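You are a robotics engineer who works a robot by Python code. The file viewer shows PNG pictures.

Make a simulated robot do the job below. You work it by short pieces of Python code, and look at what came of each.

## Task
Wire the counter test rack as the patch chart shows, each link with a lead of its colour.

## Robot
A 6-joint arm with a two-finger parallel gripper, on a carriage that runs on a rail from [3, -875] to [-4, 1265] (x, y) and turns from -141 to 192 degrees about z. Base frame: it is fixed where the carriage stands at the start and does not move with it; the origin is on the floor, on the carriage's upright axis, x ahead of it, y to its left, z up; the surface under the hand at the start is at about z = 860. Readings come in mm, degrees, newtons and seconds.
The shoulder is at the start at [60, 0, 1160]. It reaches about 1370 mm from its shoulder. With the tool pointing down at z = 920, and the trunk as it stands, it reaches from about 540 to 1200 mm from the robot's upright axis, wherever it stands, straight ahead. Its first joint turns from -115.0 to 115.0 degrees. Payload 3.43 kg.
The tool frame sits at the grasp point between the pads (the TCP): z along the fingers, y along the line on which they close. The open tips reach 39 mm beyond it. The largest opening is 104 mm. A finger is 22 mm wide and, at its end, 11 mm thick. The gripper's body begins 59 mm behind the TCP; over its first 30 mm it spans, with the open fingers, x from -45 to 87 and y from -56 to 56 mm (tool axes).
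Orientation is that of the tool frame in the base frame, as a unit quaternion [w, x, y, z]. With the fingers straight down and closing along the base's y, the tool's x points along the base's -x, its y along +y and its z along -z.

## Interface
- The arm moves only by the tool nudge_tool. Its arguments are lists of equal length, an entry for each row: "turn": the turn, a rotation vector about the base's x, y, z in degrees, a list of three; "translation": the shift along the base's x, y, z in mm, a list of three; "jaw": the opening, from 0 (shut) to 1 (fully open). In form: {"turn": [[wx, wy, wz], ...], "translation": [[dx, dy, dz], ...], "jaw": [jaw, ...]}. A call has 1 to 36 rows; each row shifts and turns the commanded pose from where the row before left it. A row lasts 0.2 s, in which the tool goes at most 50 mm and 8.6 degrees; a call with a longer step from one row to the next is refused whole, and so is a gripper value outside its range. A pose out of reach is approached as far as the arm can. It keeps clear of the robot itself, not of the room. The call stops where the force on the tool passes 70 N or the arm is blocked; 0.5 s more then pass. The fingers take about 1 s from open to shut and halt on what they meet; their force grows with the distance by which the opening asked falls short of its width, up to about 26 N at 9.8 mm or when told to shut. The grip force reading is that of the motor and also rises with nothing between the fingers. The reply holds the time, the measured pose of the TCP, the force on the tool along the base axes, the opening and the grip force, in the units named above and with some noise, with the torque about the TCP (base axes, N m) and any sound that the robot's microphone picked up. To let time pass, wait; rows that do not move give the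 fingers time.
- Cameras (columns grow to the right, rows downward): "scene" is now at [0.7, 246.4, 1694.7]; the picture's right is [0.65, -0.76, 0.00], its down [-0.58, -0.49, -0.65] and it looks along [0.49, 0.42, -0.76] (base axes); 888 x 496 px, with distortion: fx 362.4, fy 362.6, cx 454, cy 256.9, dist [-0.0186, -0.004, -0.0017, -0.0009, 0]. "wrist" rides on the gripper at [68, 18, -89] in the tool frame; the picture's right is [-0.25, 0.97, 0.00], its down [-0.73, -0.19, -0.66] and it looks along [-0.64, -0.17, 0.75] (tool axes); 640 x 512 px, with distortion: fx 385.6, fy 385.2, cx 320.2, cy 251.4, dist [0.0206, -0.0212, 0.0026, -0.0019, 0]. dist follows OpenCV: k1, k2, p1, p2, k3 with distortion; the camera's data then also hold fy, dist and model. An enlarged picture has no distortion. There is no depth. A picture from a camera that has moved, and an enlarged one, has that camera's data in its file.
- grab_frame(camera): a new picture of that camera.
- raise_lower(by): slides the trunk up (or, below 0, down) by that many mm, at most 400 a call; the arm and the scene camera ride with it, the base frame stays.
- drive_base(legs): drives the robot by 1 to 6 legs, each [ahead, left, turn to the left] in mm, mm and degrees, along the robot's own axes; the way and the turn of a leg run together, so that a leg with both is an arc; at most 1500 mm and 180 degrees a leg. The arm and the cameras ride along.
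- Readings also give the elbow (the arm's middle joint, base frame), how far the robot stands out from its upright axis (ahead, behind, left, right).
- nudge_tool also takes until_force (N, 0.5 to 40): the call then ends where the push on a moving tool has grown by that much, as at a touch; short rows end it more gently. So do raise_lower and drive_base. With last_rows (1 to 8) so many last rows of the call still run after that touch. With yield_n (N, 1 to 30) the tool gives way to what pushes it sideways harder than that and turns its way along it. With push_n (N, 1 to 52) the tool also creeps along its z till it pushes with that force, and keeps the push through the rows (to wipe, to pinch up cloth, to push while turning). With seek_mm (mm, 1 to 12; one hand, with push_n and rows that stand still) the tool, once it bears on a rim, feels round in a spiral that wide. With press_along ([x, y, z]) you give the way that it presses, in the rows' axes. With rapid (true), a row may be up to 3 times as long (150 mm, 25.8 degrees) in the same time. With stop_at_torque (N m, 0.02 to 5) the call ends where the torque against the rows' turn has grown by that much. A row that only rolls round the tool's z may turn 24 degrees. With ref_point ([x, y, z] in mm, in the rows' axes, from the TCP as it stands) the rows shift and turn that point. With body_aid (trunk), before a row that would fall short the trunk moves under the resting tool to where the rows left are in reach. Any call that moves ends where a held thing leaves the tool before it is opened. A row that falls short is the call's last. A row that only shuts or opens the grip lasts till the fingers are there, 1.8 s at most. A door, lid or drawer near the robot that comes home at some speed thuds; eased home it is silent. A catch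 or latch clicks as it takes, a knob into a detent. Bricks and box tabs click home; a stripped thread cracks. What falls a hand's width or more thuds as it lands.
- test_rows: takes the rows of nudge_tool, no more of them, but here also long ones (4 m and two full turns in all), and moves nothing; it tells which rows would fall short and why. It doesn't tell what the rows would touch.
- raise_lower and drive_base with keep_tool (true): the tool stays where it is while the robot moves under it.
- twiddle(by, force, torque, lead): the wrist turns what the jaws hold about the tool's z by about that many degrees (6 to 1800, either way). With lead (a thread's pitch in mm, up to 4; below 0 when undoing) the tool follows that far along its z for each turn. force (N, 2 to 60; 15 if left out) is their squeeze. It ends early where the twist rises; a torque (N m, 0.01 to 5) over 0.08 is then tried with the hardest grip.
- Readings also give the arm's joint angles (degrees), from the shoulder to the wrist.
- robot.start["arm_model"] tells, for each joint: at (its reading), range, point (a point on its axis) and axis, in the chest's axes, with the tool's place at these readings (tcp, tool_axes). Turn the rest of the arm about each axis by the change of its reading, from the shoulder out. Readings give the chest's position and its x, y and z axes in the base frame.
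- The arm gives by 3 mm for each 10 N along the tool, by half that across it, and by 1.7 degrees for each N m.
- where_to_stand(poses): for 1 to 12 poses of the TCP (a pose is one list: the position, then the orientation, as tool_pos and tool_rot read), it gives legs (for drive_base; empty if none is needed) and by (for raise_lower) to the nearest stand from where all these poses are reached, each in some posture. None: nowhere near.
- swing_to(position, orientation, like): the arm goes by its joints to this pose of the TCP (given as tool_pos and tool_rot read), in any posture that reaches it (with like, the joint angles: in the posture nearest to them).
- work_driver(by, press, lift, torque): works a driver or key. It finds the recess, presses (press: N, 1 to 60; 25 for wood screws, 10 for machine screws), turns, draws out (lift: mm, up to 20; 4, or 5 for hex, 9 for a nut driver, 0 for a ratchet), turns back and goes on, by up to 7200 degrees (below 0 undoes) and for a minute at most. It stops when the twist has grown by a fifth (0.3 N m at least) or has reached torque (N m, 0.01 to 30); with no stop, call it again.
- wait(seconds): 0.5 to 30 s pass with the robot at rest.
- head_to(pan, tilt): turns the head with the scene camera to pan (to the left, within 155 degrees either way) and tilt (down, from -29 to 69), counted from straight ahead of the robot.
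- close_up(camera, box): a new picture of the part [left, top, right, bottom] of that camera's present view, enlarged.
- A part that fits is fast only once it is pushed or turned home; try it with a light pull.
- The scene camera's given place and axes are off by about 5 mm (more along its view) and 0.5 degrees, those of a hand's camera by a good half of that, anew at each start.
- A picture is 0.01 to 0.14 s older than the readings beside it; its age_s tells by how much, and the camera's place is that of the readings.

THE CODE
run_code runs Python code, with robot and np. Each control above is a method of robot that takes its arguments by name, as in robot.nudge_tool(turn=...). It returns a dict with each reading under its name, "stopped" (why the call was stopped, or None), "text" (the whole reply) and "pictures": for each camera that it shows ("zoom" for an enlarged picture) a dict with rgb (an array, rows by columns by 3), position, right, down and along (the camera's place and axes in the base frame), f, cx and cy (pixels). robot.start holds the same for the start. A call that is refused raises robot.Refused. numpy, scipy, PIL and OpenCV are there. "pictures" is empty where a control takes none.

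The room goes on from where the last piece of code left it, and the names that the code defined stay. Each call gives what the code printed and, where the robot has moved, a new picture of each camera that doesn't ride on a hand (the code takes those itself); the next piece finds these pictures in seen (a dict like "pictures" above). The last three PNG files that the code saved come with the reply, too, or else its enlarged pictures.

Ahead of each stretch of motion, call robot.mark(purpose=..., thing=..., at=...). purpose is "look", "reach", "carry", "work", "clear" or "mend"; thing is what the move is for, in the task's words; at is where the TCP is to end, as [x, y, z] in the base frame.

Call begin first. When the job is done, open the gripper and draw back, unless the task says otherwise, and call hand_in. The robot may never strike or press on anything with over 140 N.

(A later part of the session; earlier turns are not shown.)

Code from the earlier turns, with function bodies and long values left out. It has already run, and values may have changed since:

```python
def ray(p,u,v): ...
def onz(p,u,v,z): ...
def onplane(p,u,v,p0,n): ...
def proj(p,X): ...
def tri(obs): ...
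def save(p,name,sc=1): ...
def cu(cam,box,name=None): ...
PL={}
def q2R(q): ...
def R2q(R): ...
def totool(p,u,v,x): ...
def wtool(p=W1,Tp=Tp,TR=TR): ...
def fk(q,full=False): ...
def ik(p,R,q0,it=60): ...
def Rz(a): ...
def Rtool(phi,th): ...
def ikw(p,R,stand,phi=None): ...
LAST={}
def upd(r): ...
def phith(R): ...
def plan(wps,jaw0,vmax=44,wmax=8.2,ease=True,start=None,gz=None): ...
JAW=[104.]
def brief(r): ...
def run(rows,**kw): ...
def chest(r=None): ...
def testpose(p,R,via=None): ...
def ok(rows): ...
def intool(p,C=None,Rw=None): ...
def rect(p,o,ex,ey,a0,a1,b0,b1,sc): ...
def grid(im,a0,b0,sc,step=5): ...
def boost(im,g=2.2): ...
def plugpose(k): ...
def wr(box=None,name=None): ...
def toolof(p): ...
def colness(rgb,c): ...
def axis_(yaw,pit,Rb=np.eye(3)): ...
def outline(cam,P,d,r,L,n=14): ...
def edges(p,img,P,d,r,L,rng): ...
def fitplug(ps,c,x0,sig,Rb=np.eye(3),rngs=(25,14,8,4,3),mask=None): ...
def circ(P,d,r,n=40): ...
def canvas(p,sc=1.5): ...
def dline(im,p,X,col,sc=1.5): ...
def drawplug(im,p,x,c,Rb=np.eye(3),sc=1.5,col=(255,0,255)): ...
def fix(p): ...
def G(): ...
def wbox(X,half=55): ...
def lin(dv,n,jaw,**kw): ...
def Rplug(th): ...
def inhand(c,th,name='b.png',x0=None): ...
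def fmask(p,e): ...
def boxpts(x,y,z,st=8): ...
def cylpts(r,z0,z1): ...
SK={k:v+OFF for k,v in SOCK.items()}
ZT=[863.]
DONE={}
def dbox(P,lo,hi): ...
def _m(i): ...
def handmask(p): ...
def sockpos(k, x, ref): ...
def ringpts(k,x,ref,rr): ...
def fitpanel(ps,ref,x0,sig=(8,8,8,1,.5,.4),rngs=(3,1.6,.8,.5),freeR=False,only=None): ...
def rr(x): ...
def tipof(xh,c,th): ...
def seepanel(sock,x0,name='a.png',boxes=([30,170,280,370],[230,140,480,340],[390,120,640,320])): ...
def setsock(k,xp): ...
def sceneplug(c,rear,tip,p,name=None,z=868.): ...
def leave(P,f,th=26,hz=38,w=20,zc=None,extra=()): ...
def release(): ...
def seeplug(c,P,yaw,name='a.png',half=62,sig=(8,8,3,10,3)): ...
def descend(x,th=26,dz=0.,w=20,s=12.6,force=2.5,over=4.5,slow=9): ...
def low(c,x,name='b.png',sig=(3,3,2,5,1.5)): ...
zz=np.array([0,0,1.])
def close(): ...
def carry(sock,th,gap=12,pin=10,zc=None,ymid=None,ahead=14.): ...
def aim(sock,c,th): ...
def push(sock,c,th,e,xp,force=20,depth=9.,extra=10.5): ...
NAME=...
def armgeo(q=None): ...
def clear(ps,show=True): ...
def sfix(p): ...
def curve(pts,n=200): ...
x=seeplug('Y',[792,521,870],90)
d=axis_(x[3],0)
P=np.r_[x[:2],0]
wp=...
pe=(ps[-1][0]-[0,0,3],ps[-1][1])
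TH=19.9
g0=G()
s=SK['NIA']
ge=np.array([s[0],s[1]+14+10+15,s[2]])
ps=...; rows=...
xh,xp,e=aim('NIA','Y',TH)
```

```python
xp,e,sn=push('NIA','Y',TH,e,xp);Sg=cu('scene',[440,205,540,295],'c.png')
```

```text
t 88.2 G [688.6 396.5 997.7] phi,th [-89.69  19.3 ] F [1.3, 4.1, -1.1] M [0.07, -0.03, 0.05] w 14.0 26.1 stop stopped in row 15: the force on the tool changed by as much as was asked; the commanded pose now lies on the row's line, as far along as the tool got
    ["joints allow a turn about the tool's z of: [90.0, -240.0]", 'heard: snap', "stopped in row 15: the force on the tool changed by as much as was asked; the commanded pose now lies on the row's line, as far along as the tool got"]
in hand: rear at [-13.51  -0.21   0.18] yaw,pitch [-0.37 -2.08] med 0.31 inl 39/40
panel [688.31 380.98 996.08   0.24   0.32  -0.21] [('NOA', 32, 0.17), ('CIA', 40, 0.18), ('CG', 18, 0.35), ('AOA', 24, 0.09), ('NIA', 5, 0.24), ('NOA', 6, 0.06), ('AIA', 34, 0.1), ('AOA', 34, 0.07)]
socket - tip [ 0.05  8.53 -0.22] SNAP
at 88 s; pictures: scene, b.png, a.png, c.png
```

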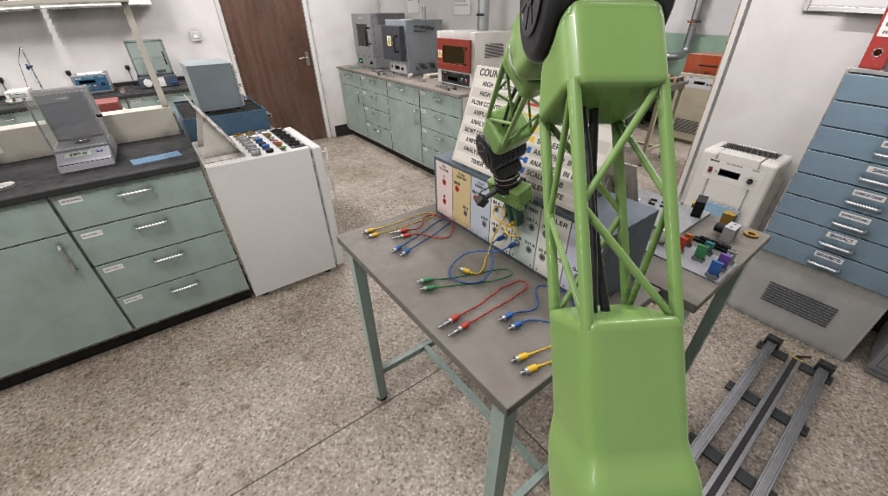

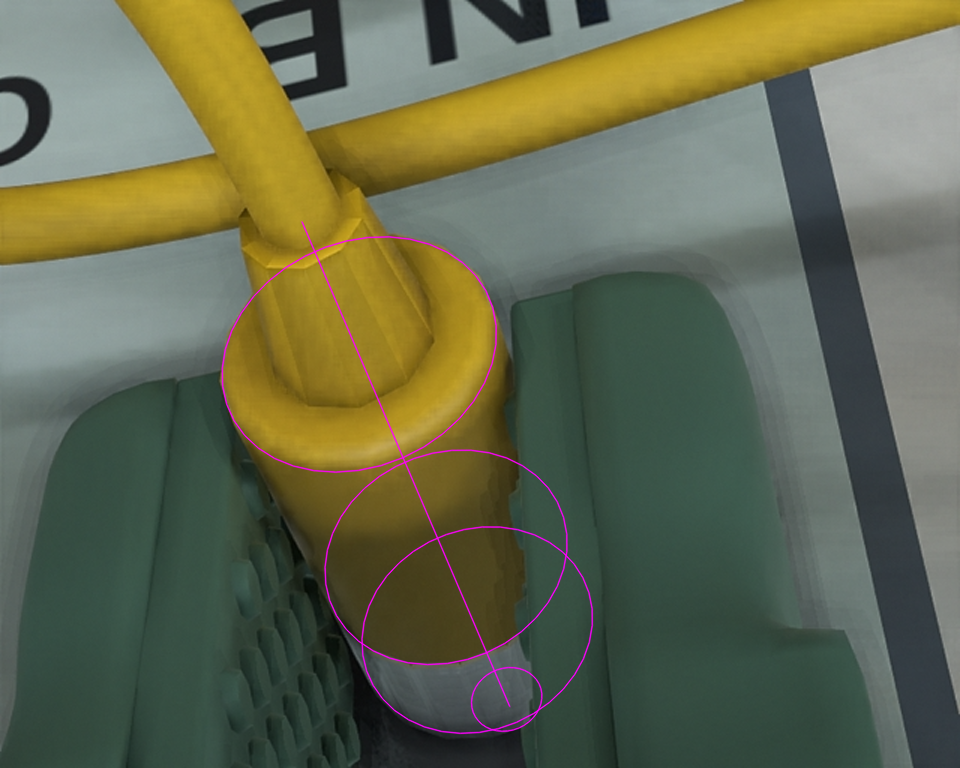

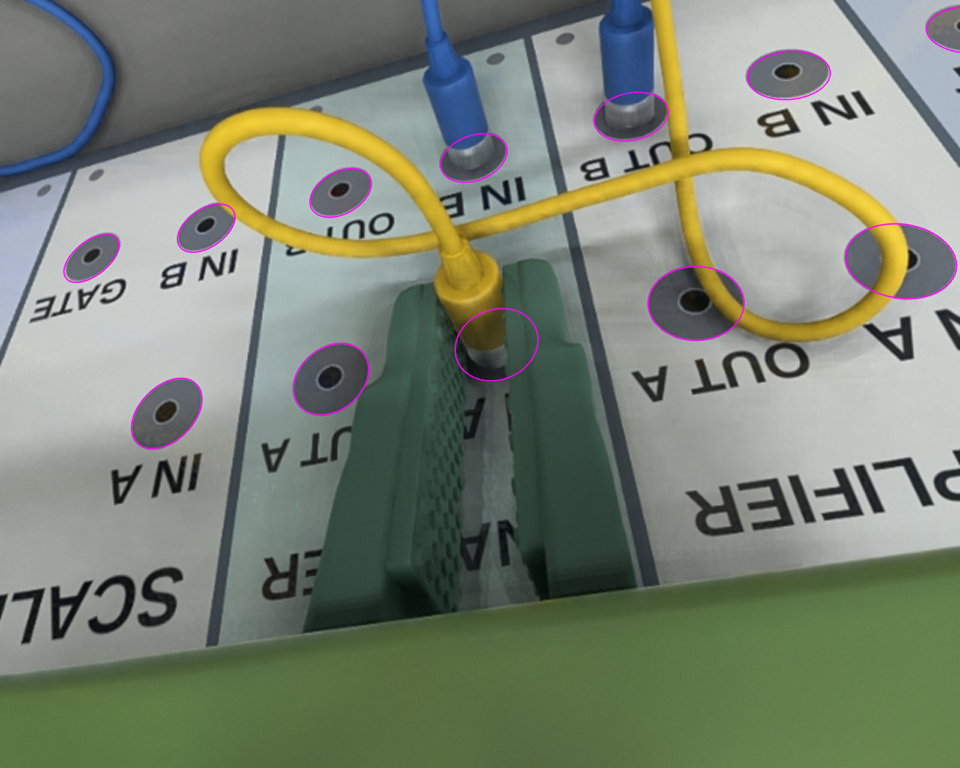

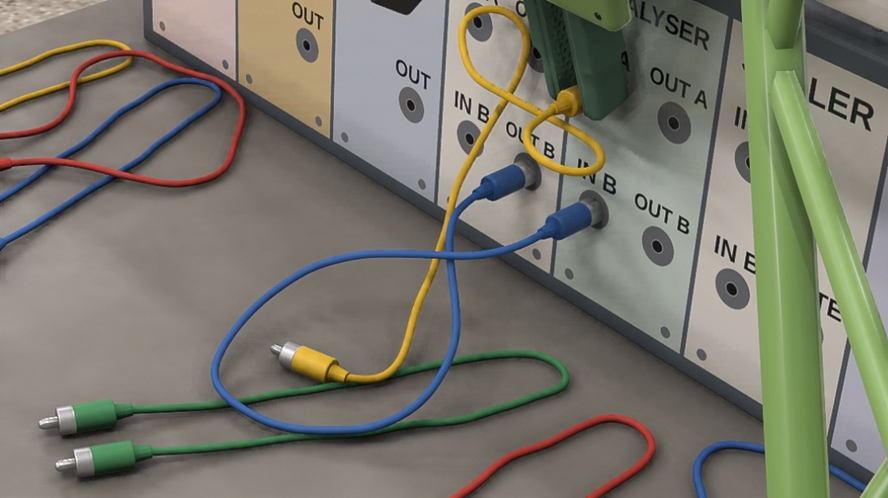

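```python
DONE['NIA']='Y';setsock('NIA',[688.5,380.7,996.4])
def sceneplug(c,rear,tip,p,name='c.png'):
    p=sfix(p);A=onz(p,*tip,870);B=onz(p,*rear,870);f=np.degrees(np.arctan2(A[1]-B[1],A[0]-B[0]))
    Lt=np.linalg.norm(A-B);print('scene plug',B.round(1),round(f,1),round(Lt,1))
    return B,f
Sy=cu('scene',[455,258,490,284],'c.png')
P,f=sceneplug('Y',(331,371),(272,348),Sg)
def leave(P,f,th=26,hz=38,w=20,zc=None):
    g0=G();z=LAST['R'][:,2];_,t0=phith(LAST['R']);gt=np.array(P)+12.6*axis_(f,0);gt[2]=ZT[0]+7+hz
    zc=zc or max(g0[2]+50,985)
    y2=max(505,.5*(g0[1]+gt[1])+20)
    wps=[(g0-38*z,-90,t0,26),([g0[0]*.85+gt[0]*.15,470,zc],-90+min(28,(f+90)*.25),t0,24),([g0[0]*.4+gt[0]*.6,y2+15,zc-5],-90+(f+90)*.6,th,22),
         ([gt[0],max(gt[1],555 if f>60 else 0),gt[2]+28],f-10,th,w),(gt,f,th,w)]
    return plan(wps,26)
def goto(P,f,frm,thing,th=26,lim=8,**kw):
    rows,ps=leave(P,f,th,**kw)
    assert clear(ps[2:])>lim;ok(rows)
    robot.mark(purpose='clear',thing='lead in '+NAME[frm],at=[float(v) for v in ps[2][0]])
    release()
    robot.mark(purpose='reach',thing=thing,at=[float(v) for v in ps[-1][0]-[0,0,kw.get('hz',38)]])
    return run(rows)
r=goto(P,f,'NIA','yellow lead, second plug',hz=45)
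x=seeplug('Y',P,f);wr(None,'b.png');Sg=cu('scene',[440,205,540,295],'c.png')
```

```text
scene plug [722.  529.8 870. ] 18.7 35.3
clear [(36.9, 'body-plug NIA', 13), (44.9, 'fing-rack', 0), (45.5, 'fing-plug NIA', 0), (56.7, 'body-plug NIB', 13)] of 14 q [  8.  31.   0. 114.  49.  27. -94.]
t 88.9 G [687.4 395.7 997.2] phi,th [-89.92  20.03] F [0.5, -0.5, 0.3] M [-0.01, 0.0, 0.01] w 25.6 0.0 stop None
    ['mean force: [0.47, 0.58, -0.41]', "joints allow a turn about the tool's z of: [90.0, -240.0]"]
t 92.5 G [731.9 535.3 913.9] phi,th [18.7  26.37] F [-0.3, 0.8, 0.1] M [-0.02, -0.01, 0.01] w 20.4 0.0 stop None
    ["joints allow a turn about the tool's z of: [270.0, -70.0]"]
plug [721.86 526.21 871.08  16.79  -2.03] med 0.26 inl 69/69
at 93 s; pictures: scene, a.png, b.png, c.png
```

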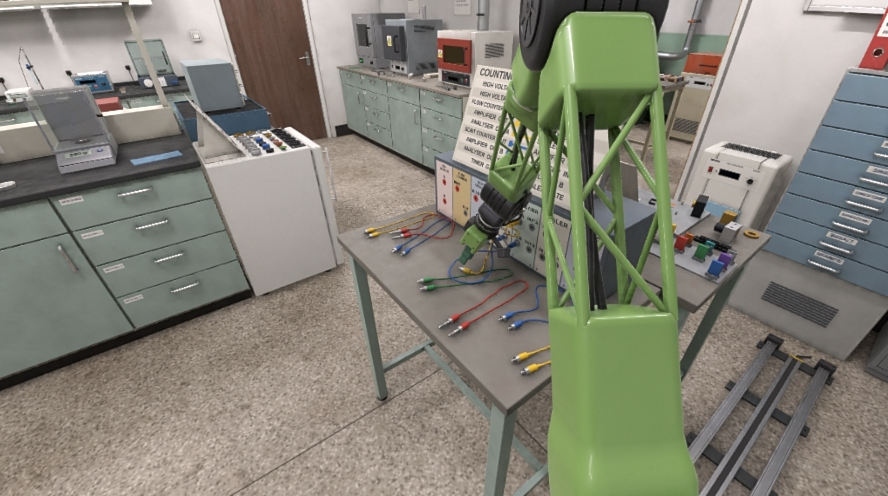

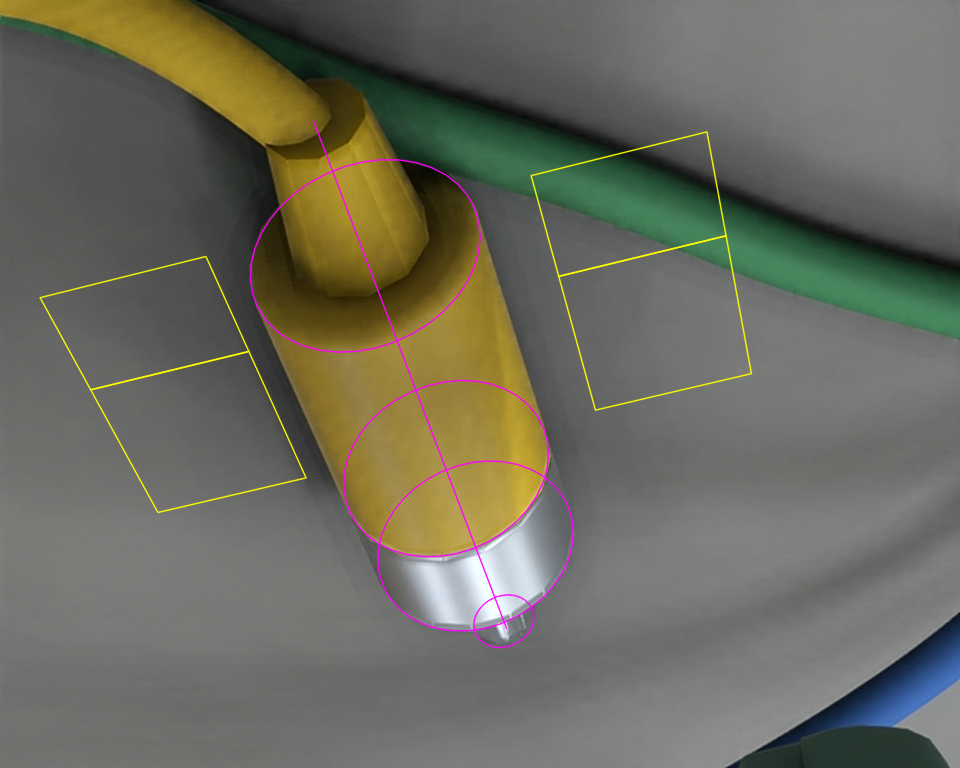

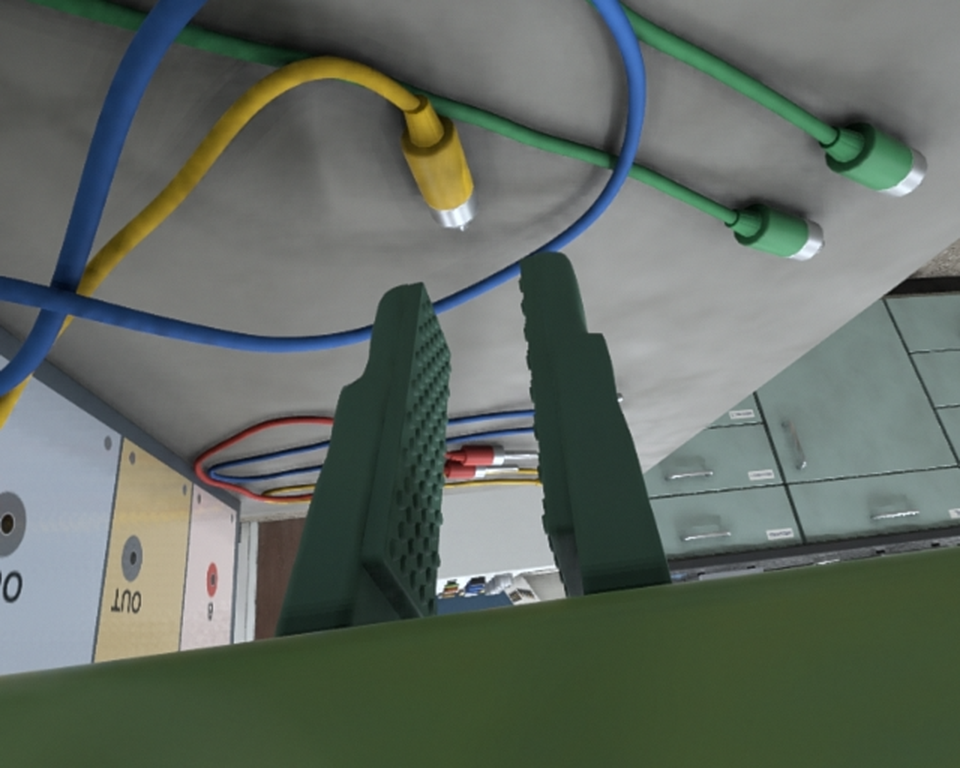

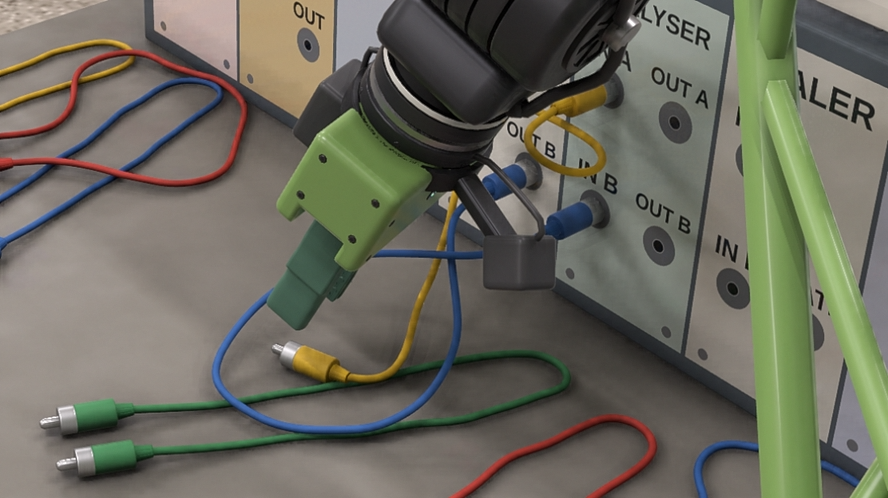

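```python
TH=26
def descend2(x,th,s0,s1=12.8,w=20,zs=871.5,force=2.5,lat=0.):
    d=axis_(x[3],0);n=np.array([-d[1],d[0],0]);P=np.r_[x[:2],0]
    wp=[(P+s0*d+lat*n+[0,0,890],x[3],th,w),(P+s0*d+lat*n+[0,0,zs+1.5],x[3],th,w),(P+(s0*.7+s1*.3)*d+[0,0,zs],x[3],th,w),(P+s1*d+[0,0,zs],x[3],th,w)]
    rows,ps=plan(wp,JAW[0],vmax=4.5,wmax=2,ease=False)
    for i in range(4):
        rows['turn'].append([0,0,0]);rows['translation'].append([0,0,-1.4]);rows['jaw'].append(w/104)
    assert clear(ps+[(ps[-1][0]-[0,0,3],ps[-1][1])])>6;ok(rows)
    return run(rows,until_force=force)
r=descend2(x,TH,25,zs=871.3)
x2=low('Y',x)
```

```text
clear [(34.8, 'body-plug NIA', 12), (37.8, 'body-plug NIB', 13), (48.6, 'body-plug AOB', 10), (49.9, 'fl-plug NIA', 13)] of 14 q [   8.   34.    0.  115.   57.   23. -102.]
t 96.3 G [735.4 530.5 870.4] phi,th [17.02 26.2 ] F [0.2, -0.2, 1.1] M [-0.02, -0.02, 0.0] w 20.4 0.1 stop stopped in row 16: the force on the tool changed by as much as was asked; the commanded pose now lies on the row's line, as far along as the tool got
    ["joints allow a turn about the tool's z of: [270.0, -70.0]", "stopped in row 16: the force on the tool changed by as much as was asked; the commanded pose now lies on the row's line, as far along as the tool got"]
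plug [719.65 527.1  869.44  19.26  -1.78] rel [-16.11   1.36  -0.97] med 0.24 inl 58/59
at 96 s; pictures: scene, b.png
```

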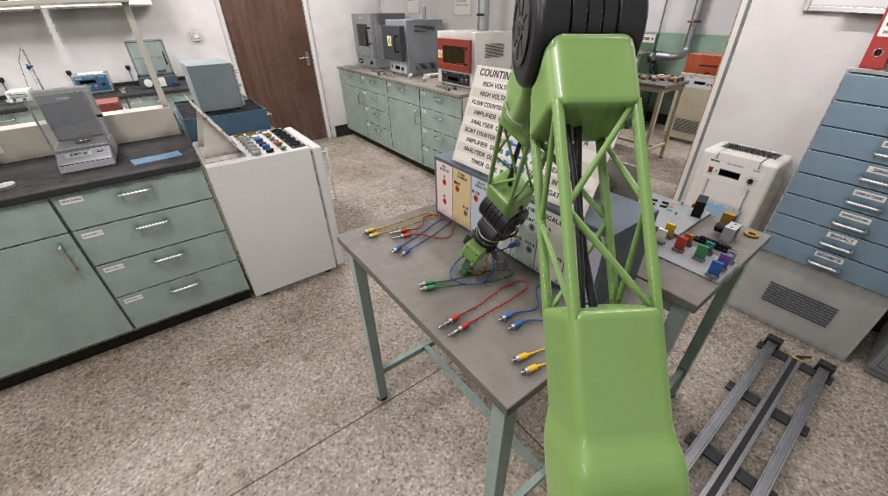

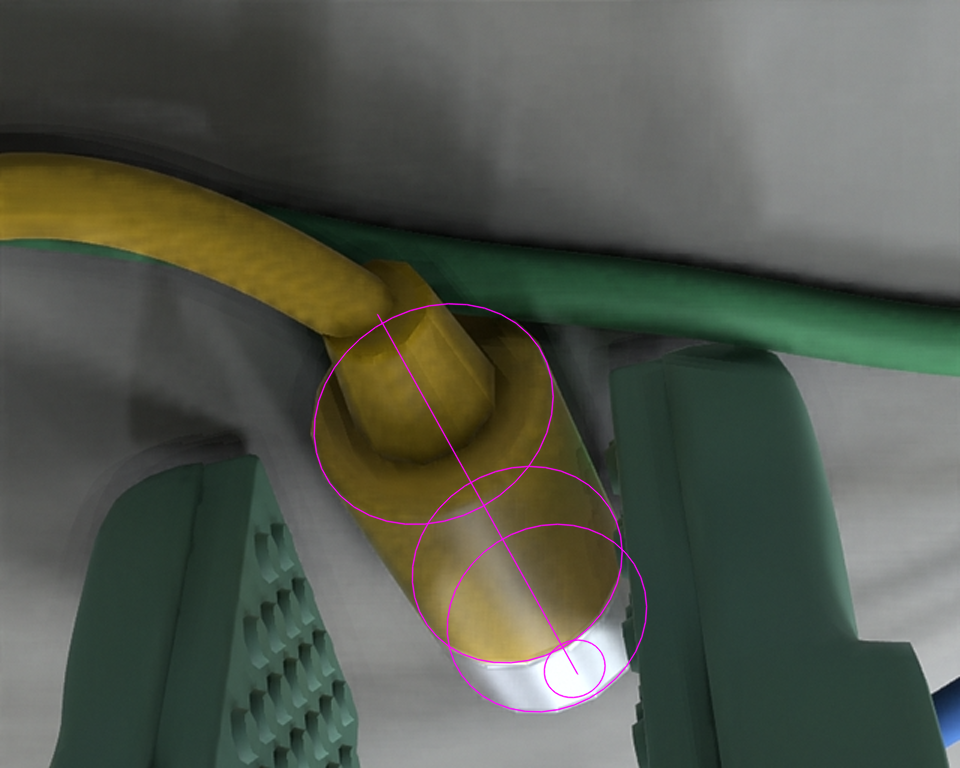

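```python
d=axis_(18,0);n=np.array([-d[1],d[0],0])
tr=[-2.5*d+.7*n,-2.5*d+.7*n,-.9*zz,-.9*zz]
r=run(dict(turn=[[0,0,.7],[0,0,.7],[0,0,0],[0,0,0]],translation=[[float(v) for v in t] for t in tr],jaw=[20/104]*4),until_force=3)
x2=low('Y',x2)
```

```text
t 97.6 G [730.1 530.6 871.7] phi,th [18.31 26.1 ] F [0.4, -0.5, 0.3] M [0.05, 0.0, 0.0] w 20.4 0.1 stop stopped in row 4: the force on the tool changed by as much as was asked; the commanded pose now lies on the row's line, as far along as the tool got
    ["joints allow a turn about the tool's z of: [270.0, -70.0]", "stopped in row 4: the force on the tool changed by as much as was asked; the commanded pose now lies on the row's line, as far along as the tool got"]
plug [715.95 527.07 869.57  19.28  -1.43] rel [-14.51   1.11  -2.13] med 0.26 inl 63/63
at 98 s; pictures: scene, b.png
```

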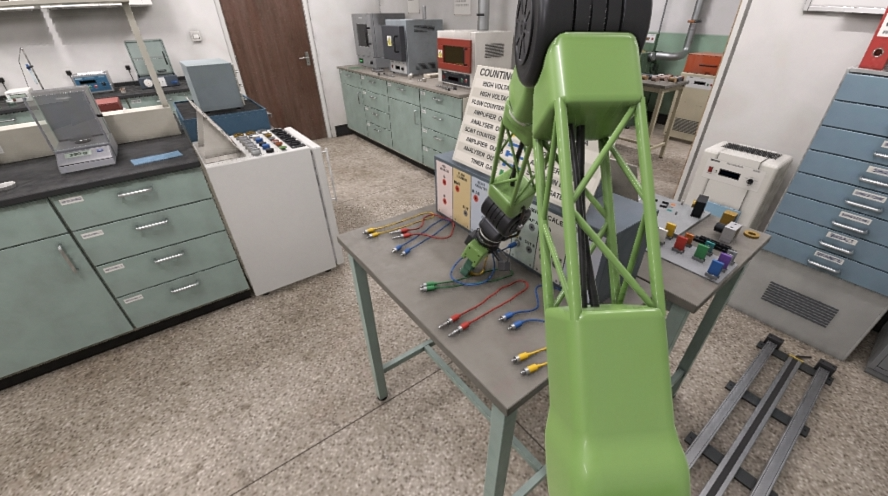

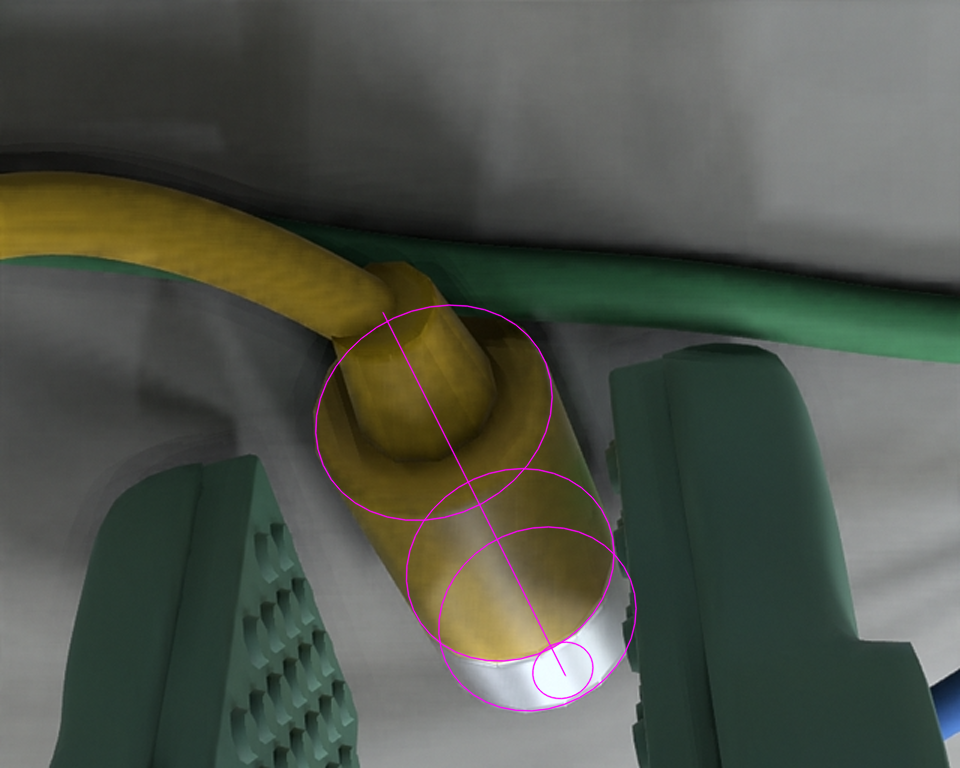

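```python
r=run(dict(turn=[[0,0,0]]*3,translation=[[0,0,-1.7],[0,0,-.8],[0,0,0]],jaw=[20/104,0,0]))
xh0=inhand('Y',TH)
```

```text
t 99.2 G [730.8 529.6 871.4] phi,th [18.3  26.21] F [-0.1, -0.3, 4.5] M [0.0, -0.03, 0.01] w 13.9 25.6 stop None
    ["joints allow a turn about the tool's z of: [270.0, -70.0]"]
in hand: rear at [-14.87  -0.24  -0.85] yaw,pitch [-0.21 -0.77] med 0.26 inl 47/47
at 99 s; pictures: scene, b.png
```

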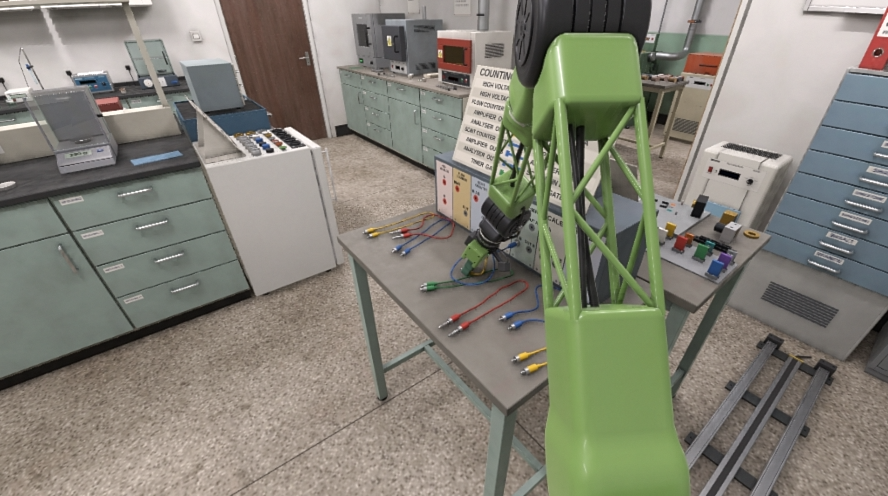

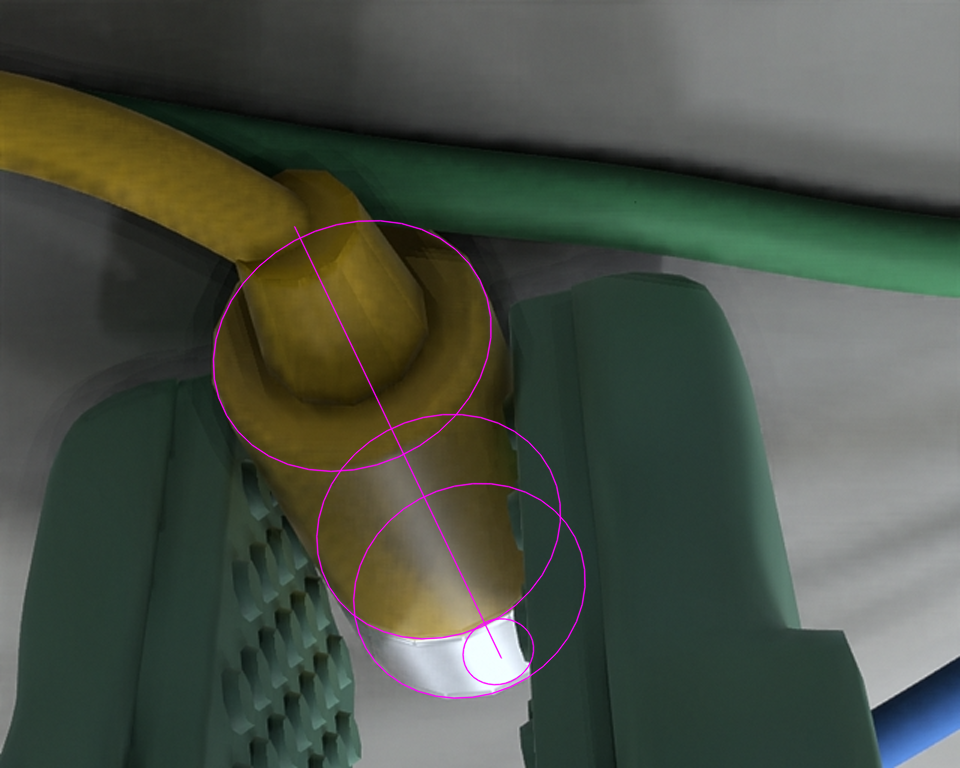

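```python
g0=G();s=SK['AOA'];ge=np.array([s[0],s[1]+28+23,s[2]+1])
rows,ps=plan([([g0[0],g0[1]+3,915],12,TH,0),([735,525,975],-30,TH,0),([ge[0],ge[1]+35,s[2]+6],-78,TH,0),(ge,-89.8,TH,0)],0)
assert clear(ps)>8;ok(rows)
robot.mark(purpose='carry',thing='yellow lead to AMPLIFIER OUT A',at=[float(v) for v in ps[-1][0]])
r=run(rows)
xh,xp,e=aim('AOA','Y',TH);Sg=cu('scene',[430,195,550,305],'c.png')
```

```text
clear [(16.8, 'fing-plug NIA', 14), (37.8, 'body-plug NIA', 0), (40.2, 'fing-rack', 14), (43.4, 'body-plug NIB', 0)] of 15 q [  2.  31.   0. 100. -36.  42.  88.]
t 102.9 G [736.4 431.4 995.9] phi,th [-90.    25.83] F [0.2, 0.1, -0.1] M [0.01, 0.0, -0.01] w 13.9 26.1 stop None
    ["joints allow a turn about the tool's z of: [80.0, -260.0]"]
in hand: rear at [-15.03  -0.25  -1.07] yaw,pitch [-0.46 -1.3 ] med 0.36 inl 35/36
panel [736.39 380.29 996.78   0.31   0.11   0.21] [('NOA', 40, 0.24), ('NIB', 14, 0.06), ('NOB', 29, 0.32), ('CIA', 40, 0.28), ('CIB', 23, 0.2), ('CG', 22, 0.22), ('AIA', 40, 0.11), ('AOA', 12, 0.22), ('AOB', 20, 0.09), ('NIB', 22, 0.05), ('AIA', 40, 0.09), ('AIB', 21, 0.32)]
socket - tip [  0.53 -28.6    2.91] dir [-0.008 -1.    -0.026]
at 103 s; pictures: scene, b.png, a.png, c.png
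```

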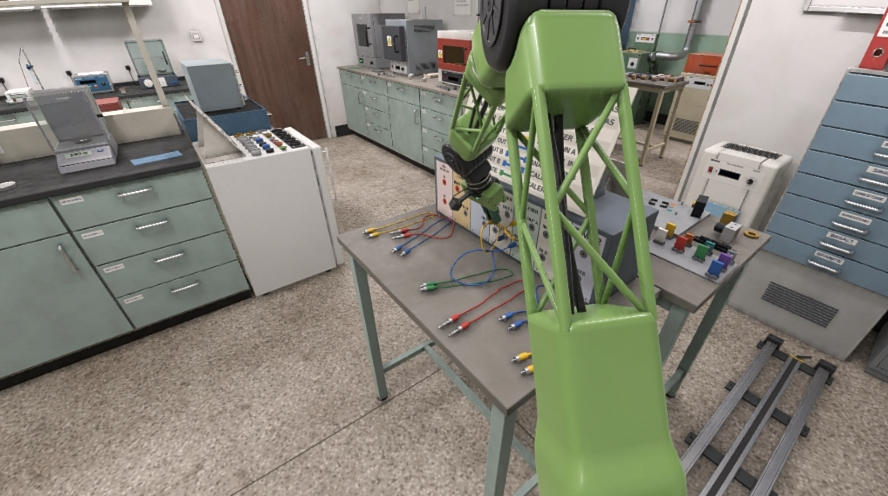

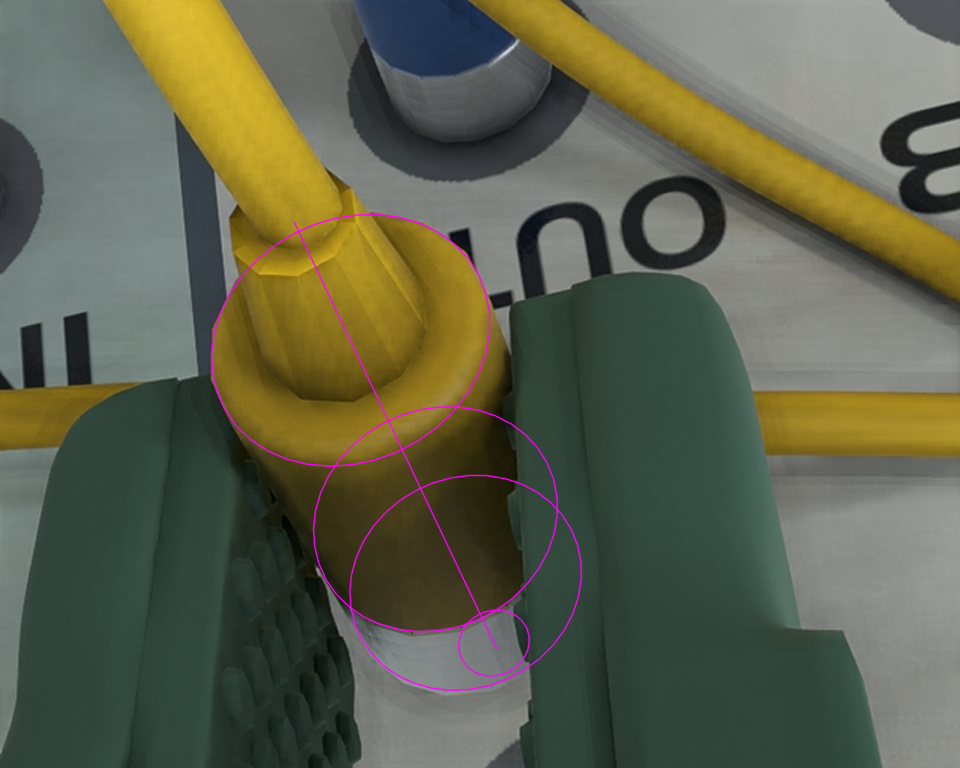

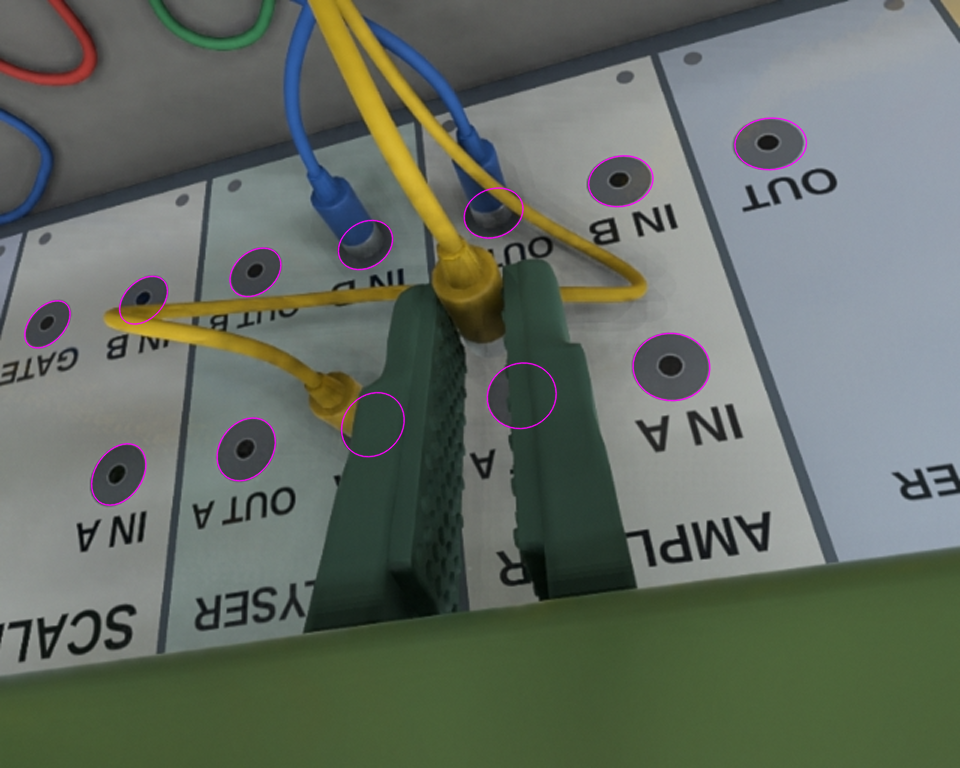

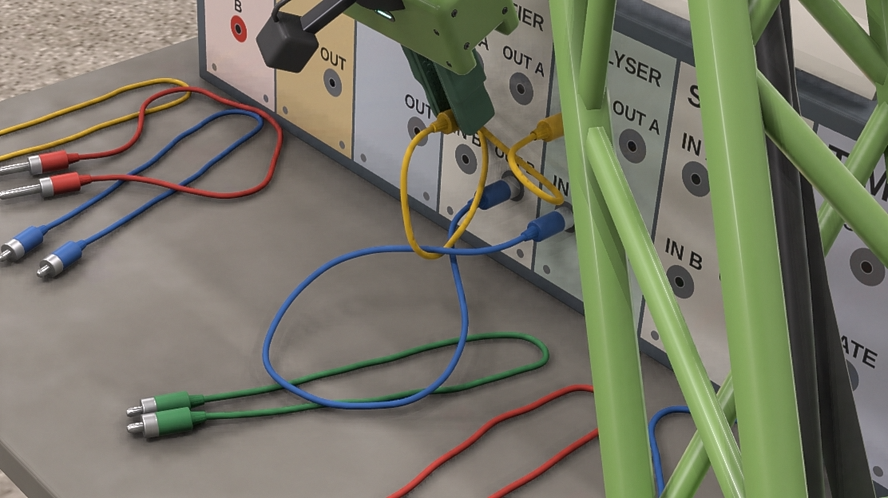

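```python
xp,e,sn=push('AOA','Y',TH,e,xp);Sg=cu('scene',[405,205,565,345],'c.png')
```

```text
t 107.2 G [736.8 394.2 999.8] phi,th [-89.67  25.42] F [2.1, 4.1, 1.6] M [0.04, -0.01, 0.07] w 13.9 26.0 stop stopped in row 16: the force on the tool changed by as much as was asked; the commanded pose now lies on the row's line, as far along as the tool got
    ["joints allow a turn about the tool's z of: [80.0, -250.0]", 'heard: snap', "stopped in row 16: the force on the tool changed by as much as was asked; the commanded pose now lies on the row's line, as far along as the tool got"]
in hand: rear at [-15.87  -0.19  -1.23] yaw,pitch [-0.7  -1.23] med 0.29 inl 41/41
panel [736.24 381.06 997.37   0.39   0.07   0.35] [('NIA', 29, 0.07), ('NOA', 40, 0.1), ('CIB', 5, 0.04), ('AIA', 35, 0.09), ('AIA', 40, 0.08)]
socket - tip [-0.1   8.49 -0.18] SNAP
at 107 s; pictures: scene, b.png, a.png, c.png
```

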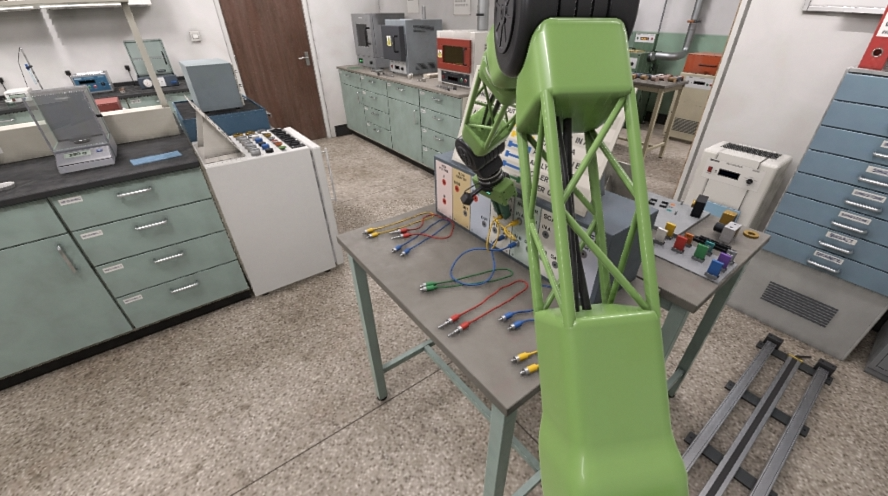

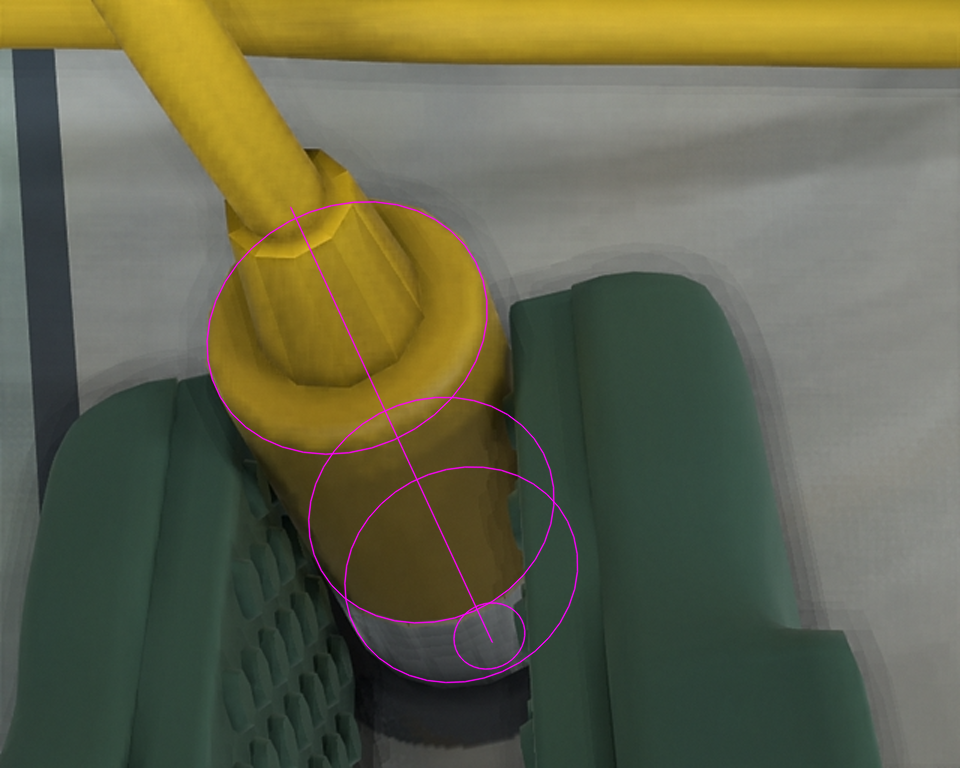

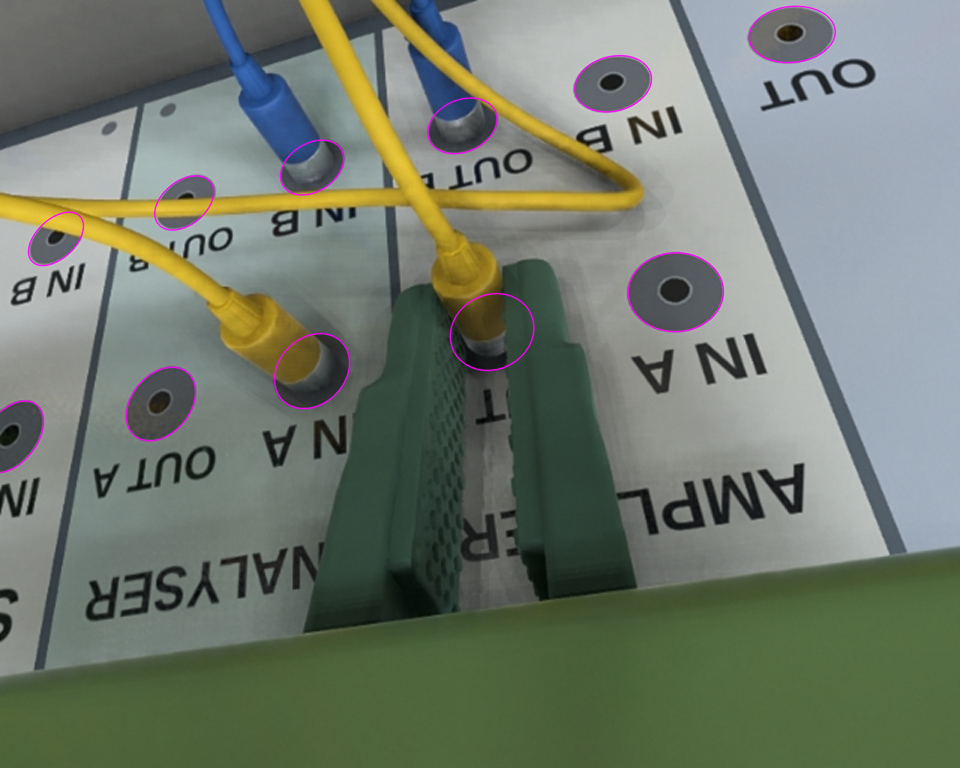

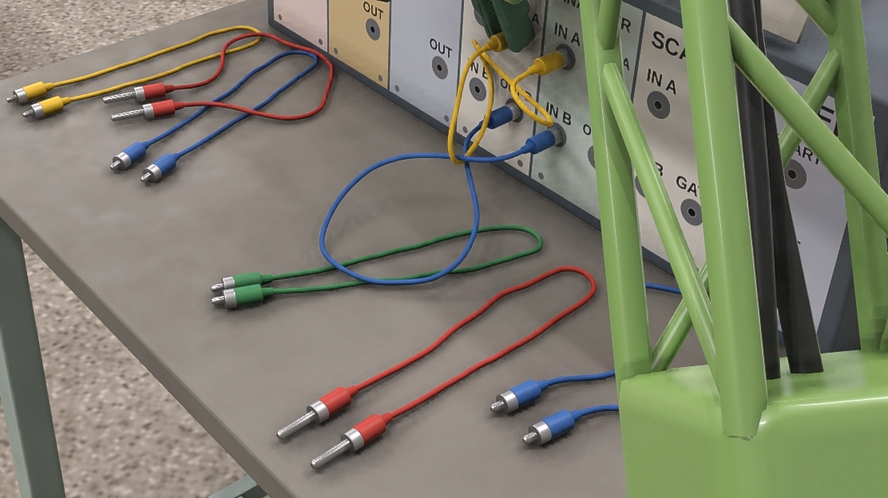

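```python
DONE['AOA']='Y'
Sr=cu('scene',[360,205,460,265],'c.png')
A,B=PL['R1a'];P=B+[7,0,4];f=73.4
r=goto(P,f,'AOA','red lead, first plug',zc=1035)
x=seeplug('R',P,f,half=75);wr(None,'b.png')
```

```text
clear [(26.9, 'wrist-rack', 20), (35.5, 'wrist-chart', 20), (36.9, 'fing-plug AOA', 0), (41.2, 'cam-rack', 20)] of 21 q [  -2.   56.    0.   56.   27.   73. -106.]
t 108.2 G [737.3 395.5 998.1] phi,th [-89.79  25.4 ] F [0.4, 2.7, 0.1] M [0.04, 0.0, -0.06] w 25.3 0.0 stop None
    ['mean force: [0.47, 1.23, 0.47]', "joints allow a turn about the tool's z of: [80.0, -250.0]"]
t 114.0 G [1036.1  556.   907. ] phi,th [72.78 26.6 ] F [0.4, 0.0, -0.3] M [0.01, 0.01, 0.01] w 20.3 0.0 stop None
    ["joints allow a turn about the tool's z of: [280.0, -60.0]"]
plug [1033.38  542.51  870.11   72.91   -1.08] med 0.22 inl 70/70
at 114 s; pictures: scene, c.png, a.png, b.png
```

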